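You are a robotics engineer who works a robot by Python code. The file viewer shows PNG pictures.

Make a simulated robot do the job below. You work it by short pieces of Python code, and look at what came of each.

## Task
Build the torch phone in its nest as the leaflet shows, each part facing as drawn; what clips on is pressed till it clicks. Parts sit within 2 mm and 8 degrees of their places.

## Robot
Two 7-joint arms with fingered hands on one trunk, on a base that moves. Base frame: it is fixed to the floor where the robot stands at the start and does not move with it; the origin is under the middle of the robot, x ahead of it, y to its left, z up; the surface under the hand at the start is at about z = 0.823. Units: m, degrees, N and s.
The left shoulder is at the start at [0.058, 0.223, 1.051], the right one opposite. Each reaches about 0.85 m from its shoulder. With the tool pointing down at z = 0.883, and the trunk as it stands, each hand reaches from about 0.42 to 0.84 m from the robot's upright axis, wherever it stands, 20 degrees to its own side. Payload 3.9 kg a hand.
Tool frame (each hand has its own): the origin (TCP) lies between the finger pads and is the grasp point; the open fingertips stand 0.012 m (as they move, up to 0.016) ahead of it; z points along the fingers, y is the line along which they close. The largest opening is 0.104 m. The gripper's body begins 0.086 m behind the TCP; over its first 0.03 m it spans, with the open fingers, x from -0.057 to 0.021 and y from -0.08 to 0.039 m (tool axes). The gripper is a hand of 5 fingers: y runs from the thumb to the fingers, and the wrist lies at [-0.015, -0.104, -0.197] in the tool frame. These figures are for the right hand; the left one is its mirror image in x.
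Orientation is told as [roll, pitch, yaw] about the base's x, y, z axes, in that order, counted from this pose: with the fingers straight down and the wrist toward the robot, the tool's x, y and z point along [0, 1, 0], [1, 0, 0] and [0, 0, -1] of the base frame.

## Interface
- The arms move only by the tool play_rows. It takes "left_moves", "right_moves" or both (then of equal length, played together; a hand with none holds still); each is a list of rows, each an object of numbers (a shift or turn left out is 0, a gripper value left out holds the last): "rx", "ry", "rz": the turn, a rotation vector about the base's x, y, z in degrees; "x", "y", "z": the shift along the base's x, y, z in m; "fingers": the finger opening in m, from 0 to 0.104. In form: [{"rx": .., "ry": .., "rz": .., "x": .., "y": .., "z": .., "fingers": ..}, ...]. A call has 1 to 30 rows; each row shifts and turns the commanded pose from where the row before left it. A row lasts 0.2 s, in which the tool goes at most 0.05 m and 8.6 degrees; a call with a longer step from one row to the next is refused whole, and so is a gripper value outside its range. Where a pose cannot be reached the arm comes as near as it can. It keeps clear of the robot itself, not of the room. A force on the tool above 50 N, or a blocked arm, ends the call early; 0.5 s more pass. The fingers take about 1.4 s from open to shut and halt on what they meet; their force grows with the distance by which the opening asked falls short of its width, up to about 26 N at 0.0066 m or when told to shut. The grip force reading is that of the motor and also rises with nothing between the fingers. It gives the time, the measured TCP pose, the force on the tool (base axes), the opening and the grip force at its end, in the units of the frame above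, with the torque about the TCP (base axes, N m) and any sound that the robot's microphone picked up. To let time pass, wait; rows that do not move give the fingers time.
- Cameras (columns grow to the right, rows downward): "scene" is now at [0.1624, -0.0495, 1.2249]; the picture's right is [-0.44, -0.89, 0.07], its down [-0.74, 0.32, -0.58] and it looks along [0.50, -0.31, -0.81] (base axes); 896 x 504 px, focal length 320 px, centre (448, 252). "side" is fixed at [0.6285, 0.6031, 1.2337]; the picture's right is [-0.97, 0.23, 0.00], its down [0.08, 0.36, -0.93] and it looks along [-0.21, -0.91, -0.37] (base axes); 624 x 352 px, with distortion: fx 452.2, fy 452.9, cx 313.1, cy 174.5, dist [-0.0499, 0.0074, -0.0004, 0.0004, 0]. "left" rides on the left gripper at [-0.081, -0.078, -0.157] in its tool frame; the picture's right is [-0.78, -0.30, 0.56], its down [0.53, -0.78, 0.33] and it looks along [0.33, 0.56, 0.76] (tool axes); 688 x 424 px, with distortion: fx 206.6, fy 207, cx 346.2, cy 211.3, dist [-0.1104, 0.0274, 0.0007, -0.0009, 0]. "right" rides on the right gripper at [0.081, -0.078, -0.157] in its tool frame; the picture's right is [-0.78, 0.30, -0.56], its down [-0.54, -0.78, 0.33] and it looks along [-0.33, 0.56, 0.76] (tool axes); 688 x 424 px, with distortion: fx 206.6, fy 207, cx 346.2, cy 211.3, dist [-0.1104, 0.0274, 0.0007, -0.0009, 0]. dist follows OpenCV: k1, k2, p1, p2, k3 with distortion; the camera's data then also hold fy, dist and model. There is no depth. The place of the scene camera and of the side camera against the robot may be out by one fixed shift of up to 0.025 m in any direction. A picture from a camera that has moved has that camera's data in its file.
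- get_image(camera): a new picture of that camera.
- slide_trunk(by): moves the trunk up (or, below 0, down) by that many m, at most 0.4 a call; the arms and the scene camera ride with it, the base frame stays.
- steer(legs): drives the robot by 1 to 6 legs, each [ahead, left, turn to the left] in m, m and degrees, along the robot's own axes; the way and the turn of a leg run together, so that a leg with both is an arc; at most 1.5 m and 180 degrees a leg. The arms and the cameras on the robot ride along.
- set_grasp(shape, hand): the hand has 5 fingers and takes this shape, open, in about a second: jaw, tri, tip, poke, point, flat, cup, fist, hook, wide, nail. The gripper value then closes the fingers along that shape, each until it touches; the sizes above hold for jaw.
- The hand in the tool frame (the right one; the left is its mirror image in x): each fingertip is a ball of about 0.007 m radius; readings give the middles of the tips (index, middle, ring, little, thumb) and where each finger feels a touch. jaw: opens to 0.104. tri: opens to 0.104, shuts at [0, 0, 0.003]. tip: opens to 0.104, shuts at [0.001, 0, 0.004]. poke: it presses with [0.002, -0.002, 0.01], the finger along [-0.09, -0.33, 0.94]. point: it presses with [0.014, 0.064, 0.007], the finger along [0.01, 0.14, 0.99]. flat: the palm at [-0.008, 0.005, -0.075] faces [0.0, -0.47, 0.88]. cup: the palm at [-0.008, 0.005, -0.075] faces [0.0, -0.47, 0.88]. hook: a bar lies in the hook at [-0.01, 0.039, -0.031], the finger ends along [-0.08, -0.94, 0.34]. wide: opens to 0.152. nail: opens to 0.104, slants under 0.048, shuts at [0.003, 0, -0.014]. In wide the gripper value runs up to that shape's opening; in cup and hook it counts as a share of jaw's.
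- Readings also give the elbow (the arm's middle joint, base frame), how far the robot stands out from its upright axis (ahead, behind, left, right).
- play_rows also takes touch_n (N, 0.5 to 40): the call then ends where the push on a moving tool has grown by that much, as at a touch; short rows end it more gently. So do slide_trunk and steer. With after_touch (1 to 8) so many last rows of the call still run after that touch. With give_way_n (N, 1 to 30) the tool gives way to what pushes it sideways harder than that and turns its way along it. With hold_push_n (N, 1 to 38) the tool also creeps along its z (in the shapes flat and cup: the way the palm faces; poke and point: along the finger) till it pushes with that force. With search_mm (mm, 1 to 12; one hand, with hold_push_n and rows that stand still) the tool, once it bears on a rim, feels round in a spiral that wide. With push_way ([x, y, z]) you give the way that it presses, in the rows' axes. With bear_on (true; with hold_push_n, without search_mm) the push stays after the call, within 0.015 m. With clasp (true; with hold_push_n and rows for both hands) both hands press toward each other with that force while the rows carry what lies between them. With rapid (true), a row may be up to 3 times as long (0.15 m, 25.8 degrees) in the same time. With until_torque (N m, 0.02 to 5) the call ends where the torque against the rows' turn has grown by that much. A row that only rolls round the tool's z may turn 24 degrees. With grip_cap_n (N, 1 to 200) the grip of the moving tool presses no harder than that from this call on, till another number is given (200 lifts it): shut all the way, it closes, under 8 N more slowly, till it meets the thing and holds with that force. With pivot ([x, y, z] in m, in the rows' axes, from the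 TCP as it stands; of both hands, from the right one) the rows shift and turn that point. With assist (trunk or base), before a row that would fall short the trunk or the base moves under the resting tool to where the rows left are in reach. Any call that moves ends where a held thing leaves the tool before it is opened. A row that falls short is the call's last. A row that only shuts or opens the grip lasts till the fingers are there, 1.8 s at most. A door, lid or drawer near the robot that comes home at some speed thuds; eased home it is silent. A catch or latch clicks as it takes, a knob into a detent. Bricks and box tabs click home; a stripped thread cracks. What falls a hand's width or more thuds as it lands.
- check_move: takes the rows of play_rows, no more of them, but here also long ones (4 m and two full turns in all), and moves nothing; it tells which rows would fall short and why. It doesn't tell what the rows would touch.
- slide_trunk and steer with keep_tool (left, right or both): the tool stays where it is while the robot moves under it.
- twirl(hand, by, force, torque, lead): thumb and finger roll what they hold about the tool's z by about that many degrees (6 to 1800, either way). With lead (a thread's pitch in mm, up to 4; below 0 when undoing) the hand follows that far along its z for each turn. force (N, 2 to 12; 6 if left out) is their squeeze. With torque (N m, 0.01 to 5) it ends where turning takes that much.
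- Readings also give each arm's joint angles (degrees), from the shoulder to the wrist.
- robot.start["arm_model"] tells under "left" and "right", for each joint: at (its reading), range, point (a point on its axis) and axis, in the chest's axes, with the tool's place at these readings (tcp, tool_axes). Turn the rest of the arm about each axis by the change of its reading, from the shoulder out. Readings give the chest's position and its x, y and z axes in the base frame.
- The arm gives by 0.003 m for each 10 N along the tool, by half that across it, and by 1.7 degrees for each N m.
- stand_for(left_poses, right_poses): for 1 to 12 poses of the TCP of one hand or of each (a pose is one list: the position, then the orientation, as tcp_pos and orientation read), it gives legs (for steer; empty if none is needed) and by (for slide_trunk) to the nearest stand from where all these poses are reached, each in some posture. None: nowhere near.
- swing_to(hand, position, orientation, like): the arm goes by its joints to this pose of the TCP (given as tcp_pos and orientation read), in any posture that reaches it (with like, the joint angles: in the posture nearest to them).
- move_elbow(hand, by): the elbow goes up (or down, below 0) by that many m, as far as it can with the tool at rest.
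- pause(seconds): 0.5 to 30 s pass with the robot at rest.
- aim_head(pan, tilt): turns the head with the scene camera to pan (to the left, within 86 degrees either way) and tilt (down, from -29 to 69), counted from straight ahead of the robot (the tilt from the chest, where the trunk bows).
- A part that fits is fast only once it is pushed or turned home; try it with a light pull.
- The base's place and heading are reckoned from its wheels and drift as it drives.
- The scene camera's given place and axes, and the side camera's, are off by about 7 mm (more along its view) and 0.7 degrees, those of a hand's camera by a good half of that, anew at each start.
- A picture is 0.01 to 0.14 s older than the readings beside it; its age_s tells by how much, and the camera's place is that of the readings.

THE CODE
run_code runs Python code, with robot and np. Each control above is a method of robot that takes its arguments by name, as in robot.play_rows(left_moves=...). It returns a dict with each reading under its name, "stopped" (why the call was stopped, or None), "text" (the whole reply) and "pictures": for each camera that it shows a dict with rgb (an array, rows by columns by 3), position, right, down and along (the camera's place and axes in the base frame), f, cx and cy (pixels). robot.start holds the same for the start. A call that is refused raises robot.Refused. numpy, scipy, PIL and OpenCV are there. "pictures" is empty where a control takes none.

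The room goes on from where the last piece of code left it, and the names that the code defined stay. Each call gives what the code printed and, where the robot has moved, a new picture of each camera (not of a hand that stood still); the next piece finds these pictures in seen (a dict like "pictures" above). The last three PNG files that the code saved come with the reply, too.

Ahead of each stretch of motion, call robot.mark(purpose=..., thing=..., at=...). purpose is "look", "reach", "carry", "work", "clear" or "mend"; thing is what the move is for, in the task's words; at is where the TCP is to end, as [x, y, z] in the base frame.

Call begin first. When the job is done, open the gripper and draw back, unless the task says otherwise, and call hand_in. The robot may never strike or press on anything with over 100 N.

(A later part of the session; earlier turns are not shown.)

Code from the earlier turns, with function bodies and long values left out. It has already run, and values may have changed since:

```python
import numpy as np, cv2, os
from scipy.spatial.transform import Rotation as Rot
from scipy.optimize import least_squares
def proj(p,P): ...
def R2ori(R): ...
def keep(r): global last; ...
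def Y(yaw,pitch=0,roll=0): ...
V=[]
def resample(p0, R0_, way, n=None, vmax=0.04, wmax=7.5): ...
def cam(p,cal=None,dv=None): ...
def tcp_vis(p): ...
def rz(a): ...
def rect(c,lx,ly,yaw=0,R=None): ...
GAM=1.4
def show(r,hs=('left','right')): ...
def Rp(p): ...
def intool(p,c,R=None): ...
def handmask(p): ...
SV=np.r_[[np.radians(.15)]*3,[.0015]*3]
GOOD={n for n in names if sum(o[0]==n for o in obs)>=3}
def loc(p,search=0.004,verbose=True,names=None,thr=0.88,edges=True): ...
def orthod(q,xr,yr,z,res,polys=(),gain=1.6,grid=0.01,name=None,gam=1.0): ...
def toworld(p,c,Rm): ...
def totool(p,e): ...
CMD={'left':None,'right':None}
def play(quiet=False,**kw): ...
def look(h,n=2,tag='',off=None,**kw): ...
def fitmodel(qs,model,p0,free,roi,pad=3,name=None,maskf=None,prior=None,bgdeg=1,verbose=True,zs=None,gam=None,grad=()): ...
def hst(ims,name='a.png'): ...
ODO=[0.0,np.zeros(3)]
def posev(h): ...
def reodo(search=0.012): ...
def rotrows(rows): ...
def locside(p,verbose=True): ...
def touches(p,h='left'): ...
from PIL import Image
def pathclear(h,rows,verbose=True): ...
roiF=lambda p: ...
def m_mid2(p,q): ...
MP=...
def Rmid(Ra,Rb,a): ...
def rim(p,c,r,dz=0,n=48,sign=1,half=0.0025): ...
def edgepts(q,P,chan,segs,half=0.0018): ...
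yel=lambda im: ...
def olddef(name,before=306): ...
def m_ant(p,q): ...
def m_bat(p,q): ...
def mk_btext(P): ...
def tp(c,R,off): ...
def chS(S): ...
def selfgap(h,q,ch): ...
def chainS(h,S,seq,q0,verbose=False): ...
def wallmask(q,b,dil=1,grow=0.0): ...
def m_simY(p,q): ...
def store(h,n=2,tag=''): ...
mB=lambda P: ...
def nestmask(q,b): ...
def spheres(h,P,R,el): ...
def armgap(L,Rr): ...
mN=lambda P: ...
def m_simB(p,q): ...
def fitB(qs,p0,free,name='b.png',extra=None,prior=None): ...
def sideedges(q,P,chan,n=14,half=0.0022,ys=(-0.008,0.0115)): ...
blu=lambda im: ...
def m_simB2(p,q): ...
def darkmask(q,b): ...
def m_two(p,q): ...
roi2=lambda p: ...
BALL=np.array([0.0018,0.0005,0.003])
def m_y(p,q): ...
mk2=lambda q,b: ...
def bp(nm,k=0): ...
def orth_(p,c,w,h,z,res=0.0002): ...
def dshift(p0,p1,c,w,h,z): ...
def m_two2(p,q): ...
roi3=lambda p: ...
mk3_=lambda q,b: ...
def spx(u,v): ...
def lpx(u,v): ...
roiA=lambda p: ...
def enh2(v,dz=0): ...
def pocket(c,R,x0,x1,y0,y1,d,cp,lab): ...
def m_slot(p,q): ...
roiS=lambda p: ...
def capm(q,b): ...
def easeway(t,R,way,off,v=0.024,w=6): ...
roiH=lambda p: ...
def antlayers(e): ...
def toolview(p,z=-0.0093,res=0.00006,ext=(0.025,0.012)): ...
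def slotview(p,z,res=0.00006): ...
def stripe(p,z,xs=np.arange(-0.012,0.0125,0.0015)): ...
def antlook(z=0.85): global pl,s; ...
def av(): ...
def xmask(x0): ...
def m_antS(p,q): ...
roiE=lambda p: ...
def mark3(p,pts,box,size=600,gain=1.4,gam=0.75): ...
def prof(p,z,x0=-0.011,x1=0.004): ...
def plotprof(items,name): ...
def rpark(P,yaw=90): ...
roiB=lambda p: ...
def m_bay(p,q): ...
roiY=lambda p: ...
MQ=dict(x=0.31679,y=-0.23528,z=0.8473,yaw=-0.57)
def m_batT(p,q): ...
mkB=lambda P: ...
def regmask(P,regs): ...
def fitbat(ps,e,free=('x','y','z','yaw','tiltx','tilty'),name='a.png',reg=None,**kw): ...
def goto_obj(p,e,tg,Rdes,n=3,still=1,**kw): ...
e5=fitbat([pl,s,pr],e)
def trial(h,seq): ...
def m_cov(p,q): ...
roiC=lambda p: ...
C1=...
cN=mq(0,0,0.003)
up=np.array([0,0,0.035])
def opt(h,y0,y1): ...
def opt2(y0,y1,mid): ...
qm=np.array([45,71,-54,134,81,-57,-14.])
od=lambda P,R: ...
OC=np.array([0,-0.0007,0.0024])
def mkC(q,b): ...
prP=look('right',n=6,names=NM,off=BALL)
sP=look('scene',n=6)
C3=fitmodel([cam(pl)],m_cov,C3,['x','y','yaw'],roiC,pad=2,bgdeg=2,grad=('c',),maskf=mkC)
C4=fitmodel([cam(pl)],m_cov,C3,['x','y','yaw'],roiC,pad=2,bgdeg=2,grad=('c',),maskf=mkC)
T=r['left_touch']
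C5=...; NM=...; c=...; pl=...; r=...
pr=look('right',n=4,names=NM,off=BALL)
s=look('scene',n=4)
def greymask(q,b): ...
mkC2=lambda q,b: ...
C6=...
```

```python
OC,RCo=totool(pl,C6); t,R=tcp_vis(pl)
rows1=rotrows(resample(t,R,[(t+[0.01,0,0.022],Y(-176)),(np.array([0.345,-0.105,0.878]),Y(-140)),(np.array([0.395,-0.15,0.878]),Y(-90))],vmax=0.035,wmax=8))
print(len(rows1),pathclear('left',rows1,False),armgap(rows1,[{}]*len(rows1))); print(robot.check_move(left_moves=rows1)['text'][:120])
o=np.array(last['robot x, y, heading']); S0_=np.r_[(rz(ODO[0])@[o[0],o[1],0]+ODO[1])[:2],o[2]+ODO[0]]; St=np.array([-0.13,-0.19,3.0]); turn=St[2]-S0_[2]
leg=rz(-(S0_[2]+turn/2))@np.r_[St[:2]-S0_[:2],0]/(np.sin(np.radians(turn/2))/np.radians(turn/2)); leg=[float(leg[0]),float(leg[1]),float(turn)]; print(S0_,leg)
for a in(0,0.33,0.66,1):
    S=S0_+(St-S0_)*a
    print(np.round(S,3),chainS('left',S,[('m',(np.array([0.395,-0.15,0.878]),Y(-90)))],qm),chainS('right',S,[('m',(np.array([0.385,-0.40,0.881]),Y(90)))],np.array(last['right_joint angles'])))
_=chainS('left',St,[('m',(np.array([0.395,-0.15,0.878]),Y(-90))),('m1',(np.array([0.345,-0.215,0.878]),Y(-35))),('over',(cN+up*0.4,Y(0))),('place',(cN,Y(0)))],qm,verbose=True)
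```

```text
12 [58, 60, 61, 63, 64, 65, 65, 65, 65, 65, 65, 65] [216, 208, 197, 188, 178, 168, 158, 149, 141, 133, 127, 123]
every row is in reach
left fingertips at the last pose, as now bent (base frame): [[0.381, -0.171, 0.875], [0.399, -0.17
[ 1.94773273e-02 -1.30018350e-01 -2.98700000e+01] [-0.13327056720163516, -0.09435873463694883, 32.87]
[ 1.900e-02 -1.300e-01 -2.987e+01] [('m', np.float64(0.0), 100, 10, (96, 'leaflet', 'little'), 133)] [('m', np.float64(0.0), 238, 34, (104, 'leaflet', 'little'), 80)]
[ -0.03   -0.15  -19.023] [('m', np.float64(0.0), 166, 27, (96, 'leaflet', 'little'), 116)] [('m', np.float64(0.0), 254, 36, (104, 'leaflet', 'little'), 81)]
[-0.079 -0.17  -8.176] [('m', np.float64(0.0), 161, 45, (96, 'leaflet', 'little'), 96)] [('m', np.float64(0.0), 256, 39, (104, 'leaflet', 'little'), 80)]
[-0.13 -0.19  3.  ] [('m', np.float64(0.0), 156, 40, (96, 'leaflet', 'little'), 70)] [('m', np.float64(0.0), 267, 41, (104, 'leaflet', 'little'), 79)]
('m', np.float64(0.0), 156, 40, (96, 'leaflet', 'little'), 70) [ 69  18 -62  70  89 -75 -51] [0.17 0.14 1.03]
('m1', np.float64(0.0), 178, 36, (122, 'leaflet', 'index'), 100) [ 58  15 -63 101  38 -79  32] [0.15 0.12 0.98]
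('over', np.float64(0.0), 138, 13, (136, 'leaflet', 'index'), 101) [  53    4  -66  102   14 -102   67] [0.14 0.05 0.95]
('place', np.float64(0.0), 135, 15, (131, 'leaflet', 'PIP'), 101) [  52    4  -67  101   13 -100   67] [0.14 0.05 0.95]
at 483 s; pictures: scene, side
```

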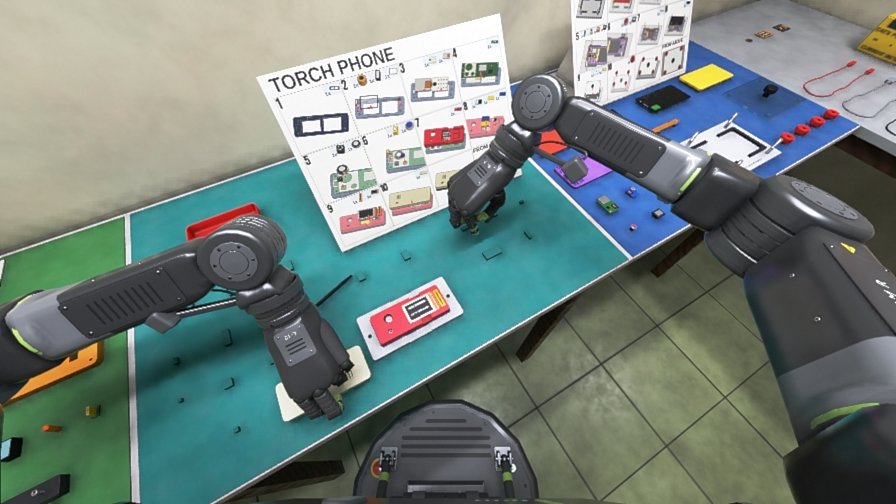

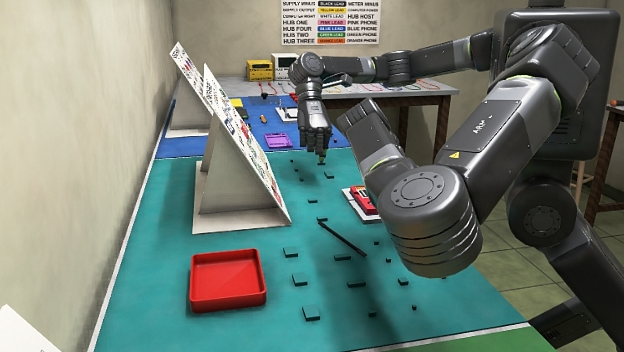

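```python
r=play(left_moves=rows1)
if r['stopped'] is None and r['left_gripper_force']>8:
    r=keep(robot.steer(legs=[leg],keep_tool='both')); show(r); print(r['robot x, y, heading'],r['left_joint angles'],r['right_joint angles'],r['left_elbow'])
CMD['left']=None; CMD['right']=None
```

```text
t=486.3 stopped=None
 left pos [0.3902, -0.1419, 0.8784] ori [-0.3, -0.4, -88.6] F [-0.6, 1.2, -0.4] meanF None gap 0.0475 grip 12.0
   tips [-0.0087, 0.0297, 0.0042] [-0.0001, -0.0347, 0.0033] touch [[-0.0084, 0.025, 0.0043], [0.0088, 0.0248, 0.0033], None, None, [-0.0002, -0.0296, 0.0032]]
t=491.6 stopped=None
 left pos [0.39, -0.1411, 0.8768] ori [-0.2, 0.1, -88.6] F [-0.4, -0.6, -0.6] meanF None gap 0.0473 grip 11.7
   tips [-0.0087, 0.0297, 0.0042] [-0.0001, -0.0347, 0.0033] touch [[-0.0096, 0.0249, 0.0043], [0.008, 0.0247, 0.0035], None, None, [0.0, -0.029, 0.0027]]
 right pos [0.3857, -0.3935, 0.8793] ori [0.2, 0.7, 91.1] F [-0.7, -1.0, -0.3] meanF None gap 0.0 grip 0.0
   tips [0.0034, 0.0005, 0.0026] [0.0057, -0.0031, -0.041] touch None
[-0.1305, -0.1946, 4.1] [66.8, 19.2, -59.1, 73.1, 87.2, -76.8, -49.2] [69.2, 50.5, -66.7, 82.4, 106.3, -73.9, -62.3] [0.1634, 0.1386, 1.0273]
at 492 s; pictures: scene, left, side
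```

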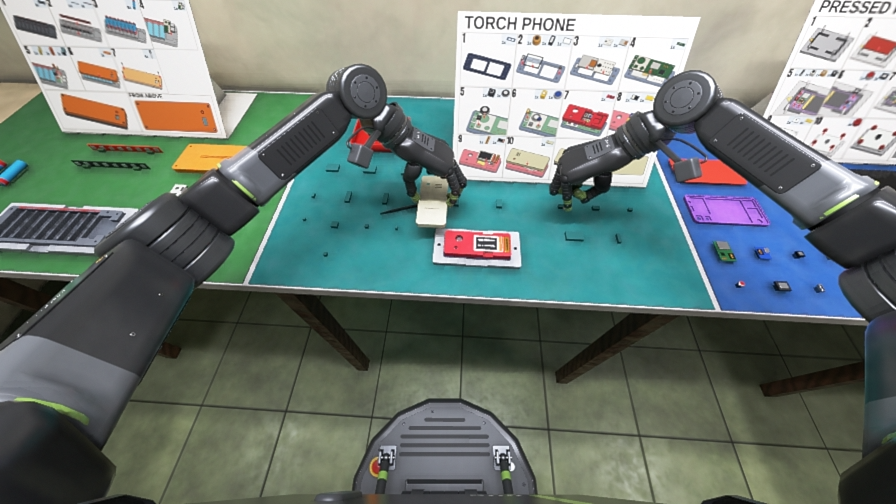

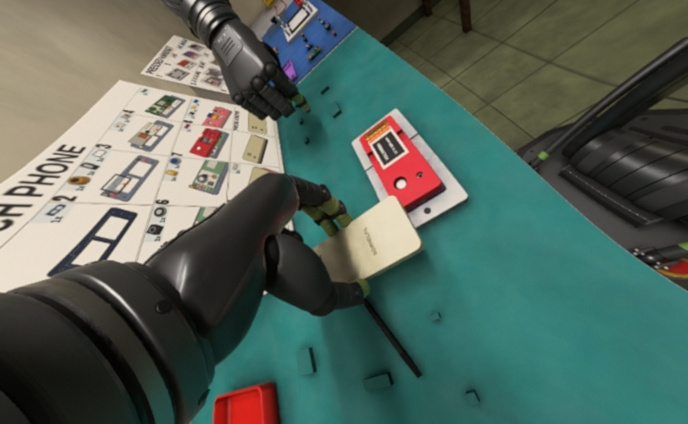

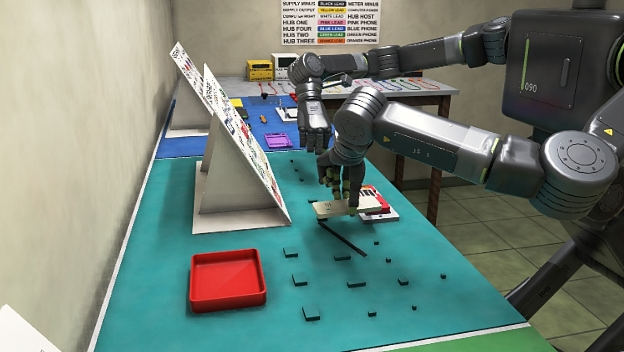

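```python
DVSC=None; psn=reodo()
pl=store('left',4); pr=store('right',4)
for p in(pl,pr):
    p['sv']=np.r_[SV[:2],np.radians(0.5),0.006,0.006,SV[5]]; loc(p,search=0.012,edges=False,names=None if p is pl else NM); loc(p,names=None if p is pl else NM); print(tcp_vis(p)[0],posev(p['cam'])[0])
Image.fromarray(np.hstack([orthod(cam(p),(0.26,0.38),(-0.33,-0.13),0.8337,0.00033,gain=1.0,polys=[rect([0.3171,-0.2349,0.8337],0.078,0.162,yaw=-0.4)],grid=0) for p in(pl,pr,psn)])).save('a.png')
```

```text
view 476 scene n 22 med 0.06 max 0.50 edges 0 0.00 [-0.07  0.   -1.18] [ 3.4  2.6 -0.3] ['screwL', 'screwR']
view 476 scene n 22 med 0.06 max 0.49 edges 79 0.12 [-0.07  0.   -1.18] [ 3.5  2.6 -0.3] ['screwL', 'screwR']
odo yaw -1.18 shift at cam [3.4 2.  0. ]
view 477 left n 12 med 0.21 max 0.58 edges 0 0.00 [-0.08 -0.25 -1.1 ] [ 5.2 -4.9 -1.6] ['screwL', 'spudL']
view 477 left n 12 med 0.18 max 1.18 edges 68 0.20 [-0.06 -0.2  -1.09] [ 4.8 -4.6 -1.2] ['screwL', 'spudL']
[ 0.39551368 -0.14932249  0.87720993] [ 0.39459375 -0.14761493  0.8768    ]
view 478 right n 1 med 0.00 max 0.00 edges 0 0.00 [ 0.    0.   -1.16] [-3.3 -4.5  0. ] ['screwR']
view 478 right n 1 med 0.02 max 0.02 edges 80 0.10 [-0.19 -0.01 -1.25] [-3.6 -3.6  0.4] ['screwR']
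[ 0.38581312 -0.4003864   0.87986631] [ 0.3851045  -0.39987314  0.8793    ]
at 492 s; pictures: a.png
```

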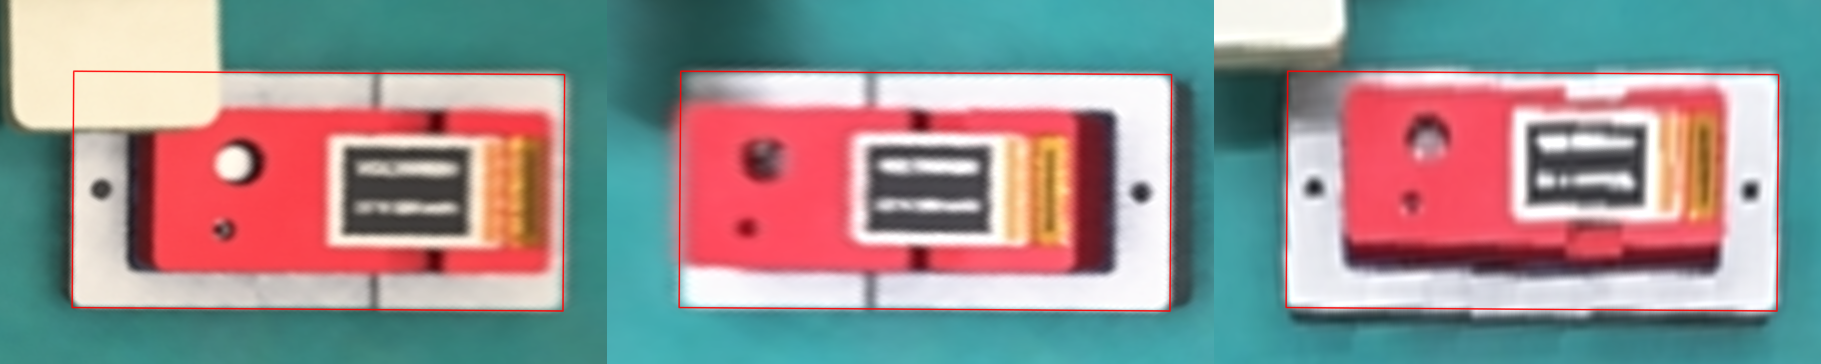

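```python
DVSC=psn['dv'].copy()
e=dict(C6,**toworld(pl,OC,RCo)); print({k:round(float(e[k]),5) for k in('x','y','z','yaw','tiltx','tilty')})
def covmask(e):
    def f(q,b):
        m=np.zeros((b[3]-b[1],b[2]-b[0]),np.uint8); cv2.fillConvexPoly(m,cv2.convexHull(np.round(proj(q,roiC(e))-b[:2]).astype(np.int32)),1); return cv2.dilate(m,np.ones((7,7),np.uint8))>0
    return f
def inmask(P):
    def f(q,b):
        m=np.zeros((b[3]-b[1],b[2]-b[0]),np.uint8); c=np.array([P['x'],P['y'],P['z']]); R=Rp(P)
        for poly in(rect(c+R@[0,-0.0245,0],0.039,0.069,R=R),np.vstack([rect(c+R@[0,-0.019,z],0.06,0.021,R=R) for z in(0,-0.006)])):
            cv2.fillConvexPoly(m,cv2.convexHull(np.round(proj(q,poly)-b[:2]).astype(np.int32)),1)
        return m>0
    return f
M0=dict(MP,x=MQ['x'],y=MQ['y'],z=0.8473,yaw=-0.55,tiltx=0,tilty=0)
mkM=lambda q,b:inmask(M0)(q,b)|(covmask(e)(q,b) if q['i']>=476 else False)
M1=fitmodel([cam(v) for v in(pl,pr,psn)],m_mid2,M0,['x','y','z','yaw','lx','ly','hx1','hy1','hx2','hy2'],roiF,pad=2,maskf=mkM,bgdeg=1,grad=('r',),name='a.png',zs=5)
M2=fitmodel([cam(v) for v in(pl,pr,psn,prP,sP)],m_mid2,M1,['x','y','z','yaw','lx','ly'],roiF,pad=2,maskf=mkM,bgdeg=1,grad=('r',))
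for v in(pl,pr,psn,prP,sP): _=fitmodel([cam(v)],m_mid2,M2,['x','y','yaw'],roiF,pad=2,maskf=mkM,bgdeg=1,grad=('r',))
BF=fitbat([pl,pr,psn,sP],e5,name=None,reg={k:[(-0.016,0.016,-0.025,0.0255,0)] for k in('left','right','scene')})
```

```text
{'x': 0.39479, 'y': -0.14724, 'z': 0.87469, 'yaw': -90.17142, 'tiltx': -2.35859, 'tilty': -0.67564}
x=316.38(0.05) y=-235.03(0.08) z=846.70(0.10) yaw=-0.44(0.08) lx=50.65(0.12) ly=122.55(0.17) hx1=9.08(0.28) hy1=34.65(0.27) hx2=-12.02(0.27) hy2=39.44(0.29) rms 18.5
x=316.41(0.04) y=-235.01(0.05) z=846.68(0.08) yaw=-0.49(0.05) lx=50.45(0.08) ly=122.61(0.12) rms 17.2
x=316.35(0.08) y=-235.07(0.10) yaw=-0.26(0.13) rms 19.7
x=316.56(0.08) y=-235.17(0.12) yaw=-0.72(0.12) rms 14.6
x=316.34(0.12) y=-234.74(0.16) yaw=-0.62(0.17) rms 18.8
x=316.50(0.05) y=-235.07(0.10) yaw=-0.48(0.07) rms 11.0
x=316.38(0.08) y=-234.94(0.10) yaw=-0.64(0.10) rms 17.1
x=316.57(0.03) y=-254.22(0.03) z=846.95(0.04) yaw=-0.75(0.10) tiltx=-0.10(0.12) tilty=0.69(0.23) rms 12.8
at 492 s; pictures: a.png
```

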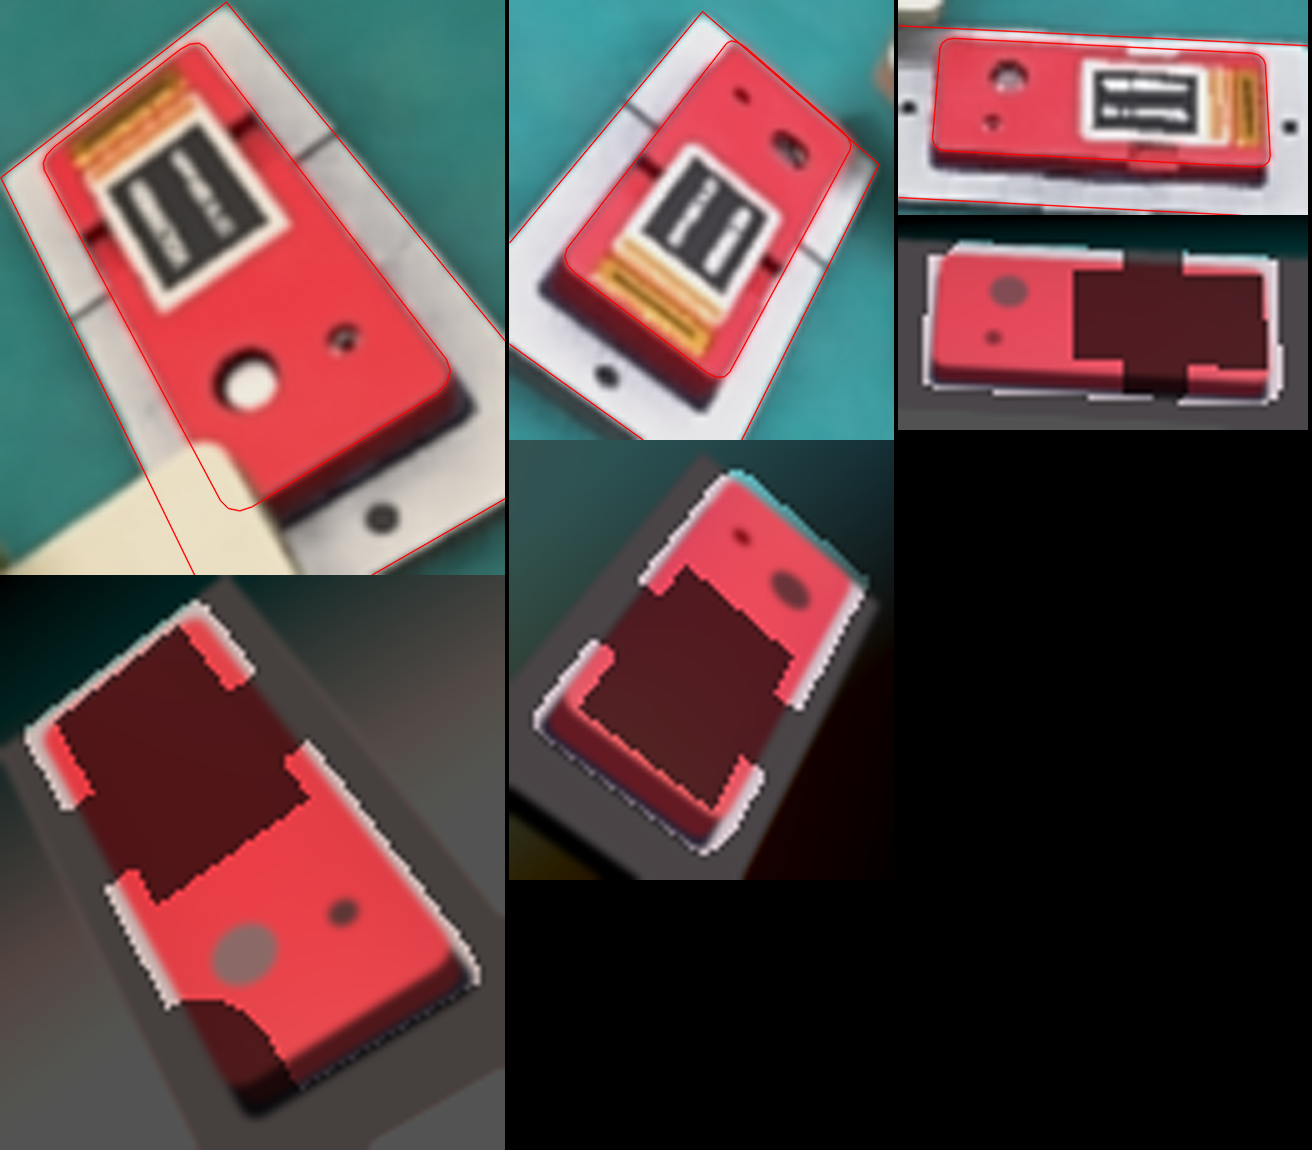

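```python
PM=np.array([0.31652,-0.23503,0.8471]); YM=-0.53
sd=locside(store('side',6))
mkC3=lambda q,b:mkC(q,b)|greymask(q,b)|nestmask(q,b)
C7=fitmodel([cam(v) for v in(pl,psn,pr,sd)],m_cov,e,['x','y','z','yaw','tiltx','tilty','h'],roiC,pad=2,bgdeg=2,grad=('c',),maskf=mkC3,name='a.png',zs=4); print(intool(pl,[C7['x'],C7['y'],C7['z']]),np.round(OC*1e3,2))
```

```text
view 479 side n 0 med 0.00 max 0.00 edges 62 0.23 [-0.45  0.27  0.12] [6.9 1.1 3.2] []
x=395.23(0.09) y=-146.87(0.10) z=875.11(0.11) yaw=-89.02(0.14) tiltx=-1.51(0.13) tilty=0.30(0.19) h=8.88(0.32) rms 20.6
[-0.27 -2.45  2.1 ] [-0.72 -2.08  2.52]
at 492 s; pictures: a.png
```

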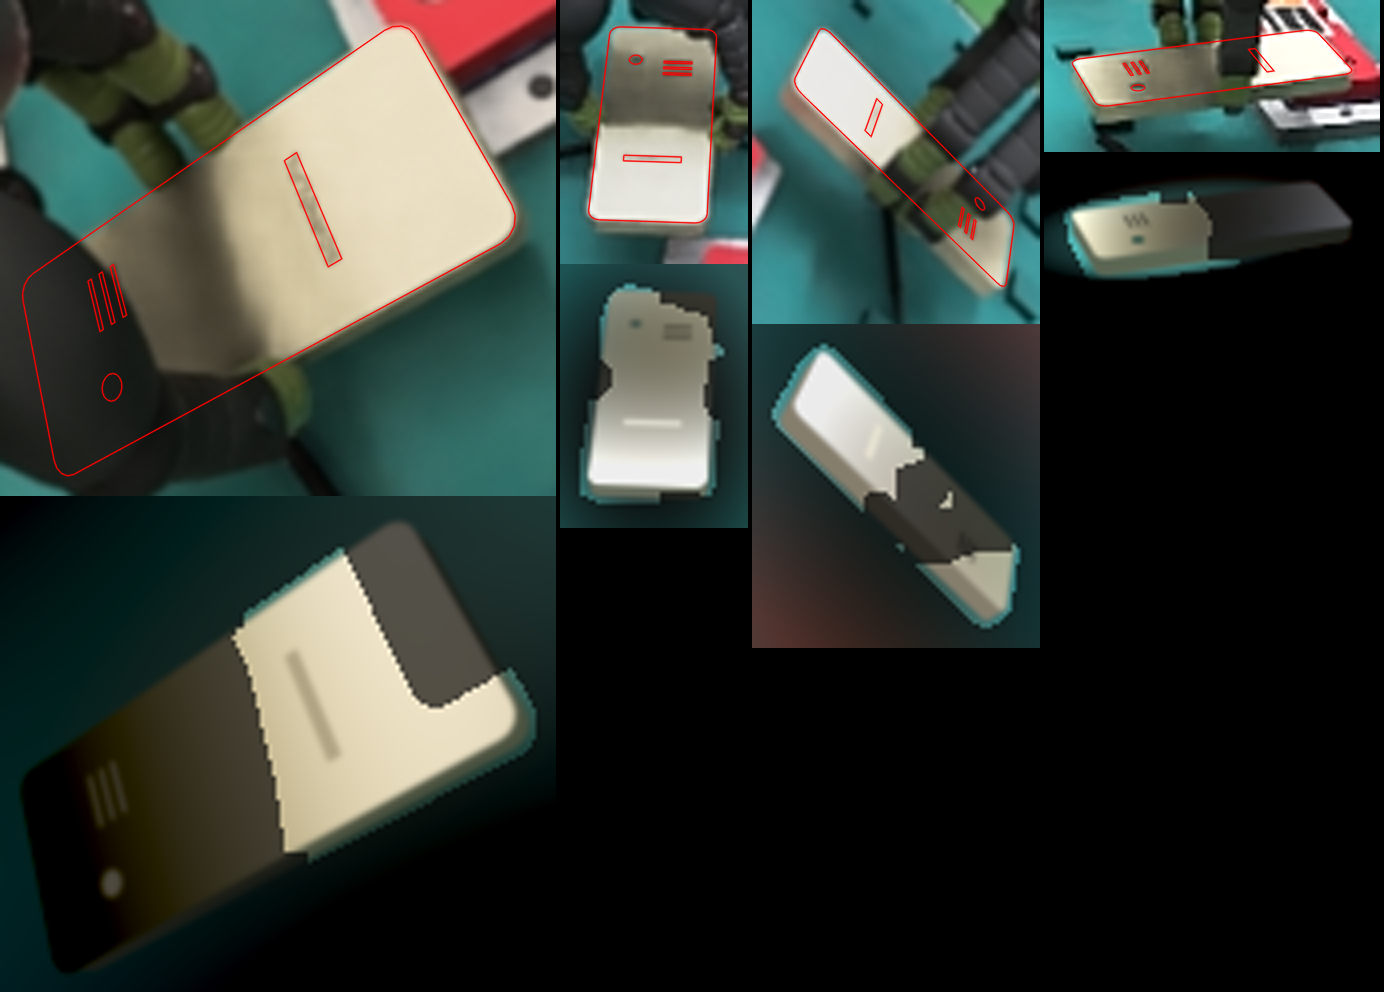

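```python
def outline(lx,ly,rc,ds=0.002):
    P=[];N=[]
    for sx in(1,-1):
        for y in np.arange(-ly/2+rc+0.001,ly/2-rc,ds): P.append([sx*lx/2,y]); N.append([sx,0])
        for x in np.arange(-lx/2+rc+0.001,lx/2-rc,ds): P.append([x,sx*ly/2]); N.append([0,sx])
    return np.array(P),np.array(N,float)
def creamy(v): return (v[...,0]>=v[...,1]*0.97)&(v[...,1]>v[...,2]*0.99)&(v[...,2]>0.6*v[...,0])&(v[...,0]>75)&(v[...,0]<v[...,1]*1.22)
def edgeobs(q,e,srch=2.5,bottom=True,hand=True):
    P,N=outline(e['lx'],e['ly'],e['rc']); c=np.array([e['x'],e['y'],e['z']]); R=Rp(e); out=[]; L=(q['rgbf'].astype(np.float32)/255)**GAM
    hm=cv2.dilate(handmask(q),np.ones((9,9),np.uint8))>0 if q['cam']=='left' else None
    ss=np.arange(-srch-2.5,srch+2.51,0.25)
    for k,(p,n) in enumerate(zip(P,N)):
        nw=R@np.r_[n,0]; W=c+R@np.r_[p,0]; facing=nw@(q['position']-W)/np.linalg.norm(q['position']-W); tw=R@np.r_[-n[1],n[0],0]
        u=proj(q,np.array([W,W+tw*0.001,W+nw*0.001,W-R[:,2]*e['h']]))
        if not np.isfinite(u).all(): continue
        tt=(u[1]-u[0])/np.linalg.norm(u[1]-u[0]); nn=np.array([-tt[1],tt[0]]); nn*=np.sign(nn@(u[2]-u[0])); band=nn@(u[3]-u[0])
        for dz in ([0] if band<0 else ([0,1] if band>3.2 and bottom else ([0] if band>3.2 else []))):
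            u0=u[3] if dz else u[0]
            if not(8<u0[0]<L.shape[1]-8 and 8<u0[1]<L.shape[0]-8): continue
            if hm is not None and hand and hm[int(u0[1]),int(u0[0])] and u0[0]<327: continue
            g=(u0[None,None]+ss[:,None,None]*nn+np.array([-0.7,0,0.7])[None,:,None]*tt).astype(np.float32)
            v=cv2.remap(L,g[...,0],g[...,1],cv2.INTER_CUBIC).mean(1); v=np.maximum(v,1e-5); vg=255*v**(1/GAM)
            d=np.linalg.norm(np.gradient(vg,axis=0),axis=1)*4; d=d*np.exp(-(ss/(srch*1.3))**2/2); ok=np.abs(ss)<=srch; i=np.argmax(d*ok)
            if d[i]<8 or abs(ss[i])>=srch-0.1: continue
            w=7; a=v[max(i-w,0)]; b=v[min(i+w,len(ss)-1)]
            ag=255*a**(1/GAM); bg=255*b**(1/GAM)
            if not dz and not creamy(ag): continue
            if dz and not(ag[0]>=0.85*ag[1] and ag[1]>ag[2]*0.98): continue
            if bg[1]>1.15*bg[2]+4 and bg[1]>1.03*bg[0] and bg[0]>0.9*bg[2]: continue      # a finger pad
            if np.ptp(bg)<10 and bg.mean()<90: continue
            f=(v[max(i-w,0):i+w+1]-b)@(a-b)/((a-b)@(a-b)); pos=ss[max(i-w,0)]+np.trapezoid(np.clip(f,-0.15,1.15),dx=0.25)
            out.append((p,n,dz,u0+nn*pos,nn,min(d[i]/25,1)))
    return out
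def fitedges(ps,e,free=('x','y','z','yaw','tiltx','tilty'),prior=None,name=None,its=(3.0,2.0,1.5),bottom=True,verbose=True,wcam=dict(left=1,right=1,scene=1,side=0.7)):
    qs=[cam(p) for p in ps]; e=dict(e); sc=np.array([1.0 if k.startswith(('yaw','tilt')) else 0.001 for k in free])
    for sr in its:
        O=[edgeobs(q,e,sr,bottom) for q in qs]; e0=dict(e)
        def par(x): return dict(e0,**{k:e0[k]+v*s_ for k,v,s_ in zip(free,x,sc)})
        def res(x,split=False):
            p=par(x); c=np.array([p['x'],p['y'],p['z']]); R=Rp(p); r=[]
            for q,o in zip(qs,O):
                if not o: r.append(np.zeros(0)); continue
                P=np.array([np.r_[a[0]*[p['lx']/e0['lx'],p['ly']/e0['ly']],-p['h']*a[2]] for a in o]); u=proj(q,c+P@R.T)
                r.append(((u-np.array([a[3] for a in o]))*np.array([a[4] for a in o])).sum(1)*np.array([a[5]*(0.6 if a[2] else 1) for a in o])*wcam[q['cam']]/0.12)
            if split: return r
            if prior: r.append(np.array([(p[k]-v[0])/v[1]*2 for k,v in prior.items()]))
            return np.concatenate(r)
        s_=least_squares(res,np.zeros(len(free)),loss='cauchy',f_scale=1.5); e=par(s_.x)
    sd_=np.sqrt(np.diag(np.linalg.pinv(s_.jac.T@s_.jac)))*sc*2; rs=res(s_.x,True)
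    if verbose: print(' '.join('%s=%.2f(%.2f)'%((k,e[k],d) if k.startswith(('yaw','tilt')) else (k,e[k]*1e3,d*1e3)) for k,d in zip(free,sd_)),[(q['cam'],len(r),round(float(np.median(np.abs(r)))*0.12,2) if len(r) else None) for q,r in zip(qs,rs)])
    if name:
        ims=[]
        for q,o,r in zip(qs,O,rs):
            uv=proj(q,roiC(e)); b=np.r_[uv.min(0)-12,uv.max(0)+12].astype(int); b[:2]=np.maximum(b[:2],0); z=max(2,int((1800/len(qs)-10)/max(b[2]-b[0],(b[3]-b[1])*0.7)))
            a=np.clip(cv2.resize(q['rgbf'][b[1]:b[3],b[0]:b[2]].astype(np.float32),None,fx=z,fy=z,interpolation=cv2.INTER_CUBIC),0,255).astype(np.uint8).copy()
            for ob,rr in zip(o,r):
                u=(ob[3]-b[:2]+0.5)*z-0.5; cv2.circle(a,(int(round(u[0])),int(round(u[1]))),2,(255,0,0) if abs(rr)>3 else ((0,0,255) if not ob[2] else (255,0,255)),-1)
            ims.append(a)
        hst(ims,name)
    return e
C1['h']=0.009
print('on mat'); CE=fitedges([V[i] for i in(462,456,451,450,465)],C1,free=('x','y','z','yaw','lx','ly'),bottom=False)
CD=dict(lx=CE['lx'],ly=CE['ly'],h=0.009)
print('after lift'); E6=fitedges([V[473],V[474],V[475]],dict(C6,**CD)); print(intool(V[473],[E6['x'],E6['y'],E6['z']]),np.round(Rot.from_matrix(Y(0)@totool(V[473],E6)[1]).as_euler('xyz',degrees=True),2))
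print('now'); E7=fitedges([pl,psn,pr,sd],dict(C7,**CD),name='a.png'); print(intool(pl,[E7['x'],E7['y'],E7['z']]),np.round(Rot.from_matrix(Y(0)@totool(pl,E7)[1]).as_euler('xyz',degrees=True),2))
```

```text
on mat
x=282.15(0.04) y=-80.44(0.05) z=832.48(0.08) yaw=179.59(0.04) lx=54.40(0.09) ly=125.85(0.09) [('left', 85, 0.06), ('left', 82, 0.04), ('scene', 80, 0.1), ('right', 145, 0.07), ('left', 104, 0.04)]
after lift
x=284.03(0.09) y=-80.13(0.14) z=846.07(0.20) yaw=179.39(0.11) tiltx=-2.77(0.13) tilty=0.53(0.33) [('left', 43, 0.07), ('right', 104, 0.1), ('scene', 33, 0.11)]
[-1.52 -1.9   2.98] [-2.89  0.47 -0.48]
now
x=394.98(0.21) y=-147.61(0.08) z=874.68(0.07) yaw=-89.69(0.12) tiltx=-1.65(0.10) tilty=0.68(0.15) [('left', 48, 0.1), ('scene', 53, 0.24), ('right', 136, 0.1), ('side', 104, 0.11)]
[-0.53 -1.71  2.53] [-1.78  0.62 -0.12]
at 492 s; pictures: a.png
```

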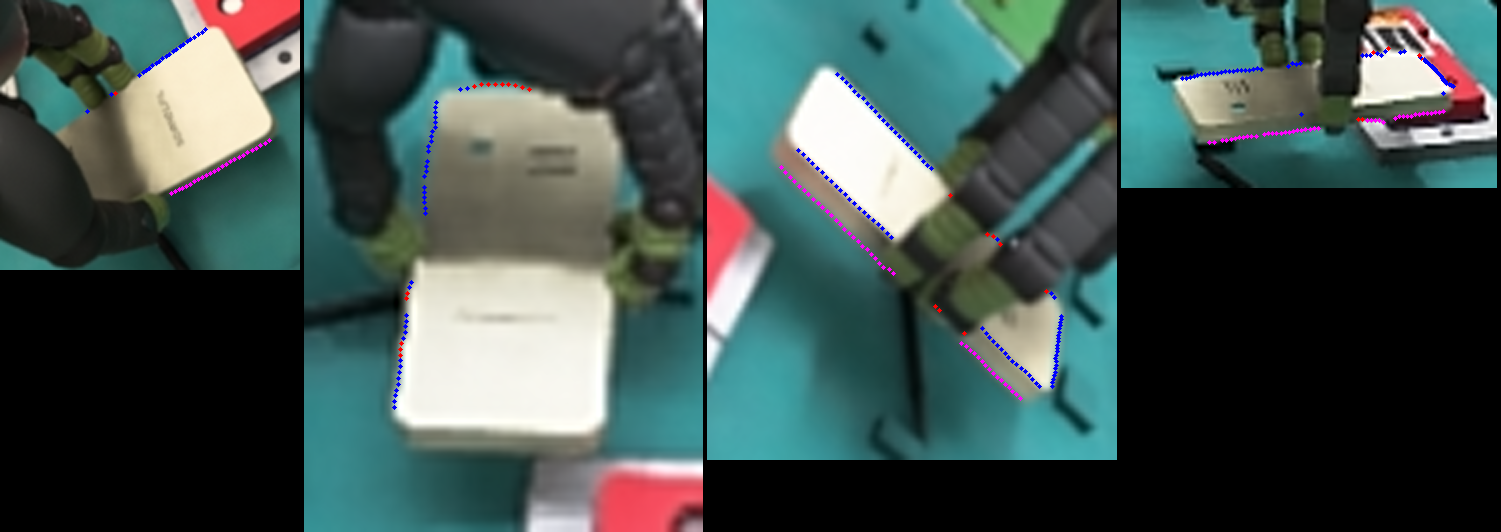

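```python
Rm=Y(0).T@Rot.from_euler('xyz',[-2.0,0.4,-0.25],degrees=True).as_matrix(); OC=np.array([-0.0007,-0.0018,0.0026]); RCo=Rm
Rt=rz(YM)@Rm.T; tg=PM+[0,0,0.009+0.006]; print(R2ori(Rt))
t,R=tcp_vis(pl)
rows=rotrows(resample(t,R,[(np.array([0.345,-0.212,0.878]),Y(-35)),(tg+[0.003,0.003,0.008]-Rt@OC,Y(-4)),(tg-Rt@OC,Rt)],vmax=0.03,wmax=7.5))
_=pathclear('left',rows); print(armgap(rows,[{}]*len(rows))); print(robot.check_move(left_moves=rows+[dict(z=-0.018)])['text'][:200])
# the cover's own sweep against the right hand
tr,Rr=tcp_vis(pr); SR=spheres('right',tr,Rr,np.array(last['right_elbow'])); tt,RR=t.copy(),R.copy(); o=[]
for w in rows:
    tt=tt+[w[k] for k in 'xyz']; RR=Rot.from_rotvec(np.radians([w[k] for k in('rx','ry','rz')])).as_matrix()@RR
    Pc=tt+np.array([[a,b,0.007] for a in(-0.063,0.063) for b in(-0.029,0.027)])@RR.T; o.append((round(1e3*(np.linalg.norm(Pc[:,None]-SR[0][None],axis=2)-SR[1]).min()),round(Pc[:,0].max(),3)))
print(o)
```

```text
[ 1.99828645 -0.40847758 -0.29410598]
0 [ 0.388 -0.156  0.877] [ 65  21 -60  79  82 -73 -38] 0 [0.16 0.15 1.02] [(63, 'table', 'thumbIP'), (100, 'leaflet', 'little')]
1 [ 0.381 -0.165  0.877] [ 64  22 -60  85  77 -70 -26] 0 [0.15 0.15 1.01] [(63, 'table', 'thumbIP'), (104, 'leaflet', 'little')]
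2 [ 0.374 -0.173  0.877] [ 63  22 -61  89  70 -69 -15] 0 [0.15 0.16 1.01] [(64, 'table', 'thumbIP'), (110, 'leaflet', 'little')]
3 [ 0.367 -0.182  0.877] [ 61  22 -61  94  63 -69  -3] 0 [0.14 0.15 1.  ] [(64, 'table', 'thumbIP'), (114, 'leaflet', 'index')]
4 [ 0.36  -0.191  0.877] [ 60  21 -61  98  55 -71   9] 0 [0.14 0.15 0.99] [(64, 'table', 'thumbIP'), (116, 'leaflet', 'index')]
5 [ 0.353 -0.199  0.877] [ 59  20 -62 101  47 -74  20] 0 [0.14 0.14 0.99] [(64, 'table', 'thumbIP'), (119, 'leaflet', 'index')]
6 [ 0.346 -0.208  0.878] [ 58  18 -62 103  41 -78  30] 0 [0.14 0.13 0.98] [(64, 'table', 'thumbIP'), (122, 'leaflet', 'index')]
7 [ 0.34  -0.214  0.877] [ 57  16 -63 105  34 -83  39] 0 [0.14 0.12 0.97] [(63, 'table', 'thumbIP'), (124, 'leaflet', 'index')]
8 [ 0.334 -0.218  0.875] [ 56  13 -64 106  29 -88  47] 0 [0.14 0.11 0.97] [(62, 'table', 'thumbIP'), (126, 'leaflet', 'index')]
9 [ 0.329 -0.223  0.874] [ 55  11 -64 106  24 -93  54] 0 [0.14 0.09 0.96] [(61, 'table', 'thumbIP'), (129, 'leaflet', 'index')]
10 [ 0.323 -0.228  0.873] [ 54   8 -65 106  19 -98  61] 0 [0.14 0.07 0.96] [(59, 'table', 'thumbIP'), (133, 'leaflet', 'index')]
11 [ 0.317 -0.233  0.864] [  54    4  -67  104   14 -104   67] 0 [0.14 0.05 0.95] [(50, 'table', 'thumbIP'), (135, 'leaflet', 'index')]
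[115, 107, 99, 93, 87, 82, 78, 77, 78, 80, 81, 82]
every row is in reach
left fingertips at the last pose, as now bent (base frame): [[0.345, -0.236, 0.844], [0.344, -0.218, 0.844], [0.31, -0.205, 0.914], [0.308, -0.193, 0.92], [0.281, -0.228, 0.844]]
[(157, np.float64(0.455)), (143, np.float64(0.45)), (129, np.float64(0.444)), (117, np.float64(0.437)), (105, np.float64(0.428)), (95, np.float64(0.419)), (85, np.float64(0.408)), (79, np.float64(0.397)), (75, np.float64(0.386)), (71, np.float64(0.373)), (67, np.float64(0.36)), (66, np.float64(0.347))]
at 492 s; pictures: scene, side
```

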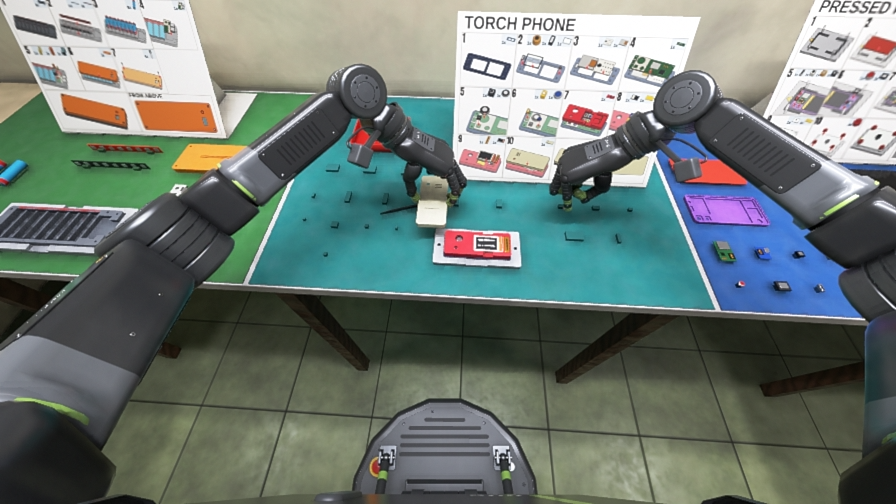

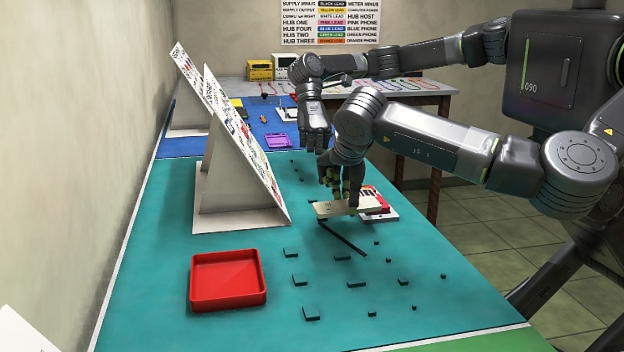

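```python
for r_ in rows: print(r_)
print(posev('left') if True else None)
print(OC,RCo,PM,YM)
```

```text
{'x': -0.006749339962928846, 'y': -0.008736372027068909, 'z': 0.00010835183327928544, 'rx': -0.017225814220966057, 'ry': 0.013134157653429387, 'rz': 7.483802354485037}
{'x': -0.0067493399629287906, 'y': -0.008736372027068907, 'z': 0.00010835183327917441, 'rx': -0.017225814220966057, 'ry': 0.013134157653429256, 'rz': 7.48380235448504}
{'x': -0.006749339962928845, 'y': -0.008736372027068937, 'z': 0.00010835183327928544, 'rx': -0.01722581422096605, 'ry': 0.01313415765342911, 'rz': 7.483802354485033}
{'x': -0.0067493399629287906, 'y': -0.008736372027068907, 'z': 0.00010835183327917441, 'rx': -0.01722581422096603, 'ry': 0.01313415765342897, 'rz': 7.483802354485037}
{'x': -0.006749339962928846, 'y': -0.008736372027068909, 'z': 0.00010835183327928544, 'rx': -0.017225814220965977, 'ry': 0.01313415765342883, 'rz': 7.483802354485024}
{'x': -0.00674933996292879, 'y': -0.008736372027068935, 'z': 0.00010835183327917441, 'rx': -0.017225814220965942, 'ry': 0.01313415765342876, 'rz': 7.4838023544850465}
{'x': -0.006749339962928846, 'y': -0.008736372027068909, 'z': 0.00010835183327928544, 'rx': -0.017225814220965845, 'ry': 0.013134157653428591, 'rz': 7.483802354485024}
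{'x': -0.0059514044033290425, 'y': -0.005953451145916479, 'z': -0.0008685764346967328, 'rx': -0.005199897997705519, 'ry': 0.0035970910247844373, 'rz': 7.483824554358009}
{'x': -0.005622793402718976, 'y': -0.004807370607993148, 'z': -0.0012709013741000197, 'rx': 0.0, 'ry': 0.0, 'rz': 7.483833704443768}
{'x': -0.005622793402718976, 'y': -0.004807370607993148, 'z': -0.0012709013741001307, 'rx': 0.0, 'ry': 0.0, 'rz': 7.483833704443768}
{'x': -0.00562279340271892, 'y': -0.004807370607993175, 'z': -0.0012709013741000197, 'rx': 0.0, 'ry': 0.0, 'rz': 7.483833704443786}
{'x': -0.005377741528436518, 'y': -0.005147260317313656, 'z': -0.008551519939363428, 'rx': 1.9789738540931854, 'ry': -0.49871560564110046, 'rz': 6.9599645206505185}
(array([ 0.39459375, -0.14761493,  0.8768    ]), array([[ 0.9999864 ,  0.00386991, -0.00349738],
       [ 0.00387599, -0.99999099,  0.0017318 ],
       [-0.00349065, -0.00174533, -0.99999238]]))
[-0.0007 -0.0018  0.0026] [[-0.0043632   0.99938238  0.03486872]
 [ 0.99996611  0.00411701  0.00712922]
 [ 0.00698126  0.03489865 -0.99936647]] [ 0.31652 -0.23503  0.8471 ] -0.53
at 492 s; pictures: none, as the robot has not moved
```

```python
robot.mark(purpose="carry",thing="back cover",at=[0.3165,-0.235,0.862])
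r=play(left_moves=rows)
pl=look('left',n=4,off=OC); pr=look('right',names=NM,off=BALL); s=look('scene'); sd=locside(store('side',6))
e=dict(E7,**toworld(pl,OC,RCo)); print(e)
e1=fitedges([pl,s,pr,sd],e,name='a.png')
```

```text
t=495.0 stopped=None
 left pos [0.3142, -0.2287, 0.8672] ori [1.8, -0.4, 0.7] F [1.0, 0.0, -0.1] meanF None gap 0.0473 grip 12.1
   tips [-0.0087, 0.0297, 0.0042] [-0.0001, -0.0347, 0.0033] touch [[-0.0089, 0.0243, 0.0027], [0.0089, 0.0254, 0.003], None, None, [0.0009, -0.0287, 0.0026]]
view 480 left n 13 med 0.07 max 0.28 edges 43 0.03 [-0.07  0.03 -1.08] [ 2.1 -3.4 -1. ] ['screwR']
  tcp [ 0.3181 -0.2332  0.8658] [1.65, -0.4, -0.28] point [ 0.3163  -0.23381  0.86316] vis-cmd [0. 0. 0.]
view 481 right n 1 med 0.01 max 0.01 edges 53 0.04 [ 0.04  0.03 -1.12] [-2.9 -5.2  0.6] ['screwR']
  tcp [ 0.3859 -0.401   0.8807] [0.14, 0.64, 90.02] point [ 0.38408 -0.40054  0.87765] vis-cmd [0. 0. 0.]
view 482 scene n 20 med 0.06 max 0.17 edges 45 0.13 [-0.06  0.01 -1.17] [ 3.6  2.6 -0.2] ['screwR']
view 483 side n 0 med 0.00 max 0.00 edges 62 0.16 [-0.39  0.3   0.13] [7.4 1.6 4.3] []
{'x': np.float64(0.31630182604650076), 'y': np.float64(-0.23380991954098765), 'z': np.float64(0.8631598592036084), 'yaw': np.float64(-0.5191061022451361), 'lx': np.float64(0.05440180109135785), 'ly': np.float64(0.12585106370334553), 'rc': np.float64(0.00534208923730806), 'h': 0.009, 'hx': np.float64(-0.01252622392756531), 'hy': np.float64(0.039725113086712), 'hr': np.float64(0.00313854717790615), 'gx': np.float64(0.008561736399940867), 'gy': np.float64(0.03466306311047028), 'gl': np.float64(0.013858782538943055), 'gw': 0.0012, 'ty': np.float64(-0.025223383516184913), 'blur': np.float64(0.8764783071453471), 'rms': np.float64(20.62084351386902), 'tiltx': np.float64(-0.3493206161678384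), 'tilty': np.float64(0.008385536733462266)}
x=316.23(0.06) y=-232.84(0.12) z=863.16(0.09) yaw=-0.55(0.08) tiltx=1.63(0.07) tilty=0.25(0.17) [('left', 63, 0.07), ('scene', 15, 0.1), ('right', 146, 0.11), ('side', 74, 0.1)]
at 495 s; pictures: scene, left, side, a.png
```

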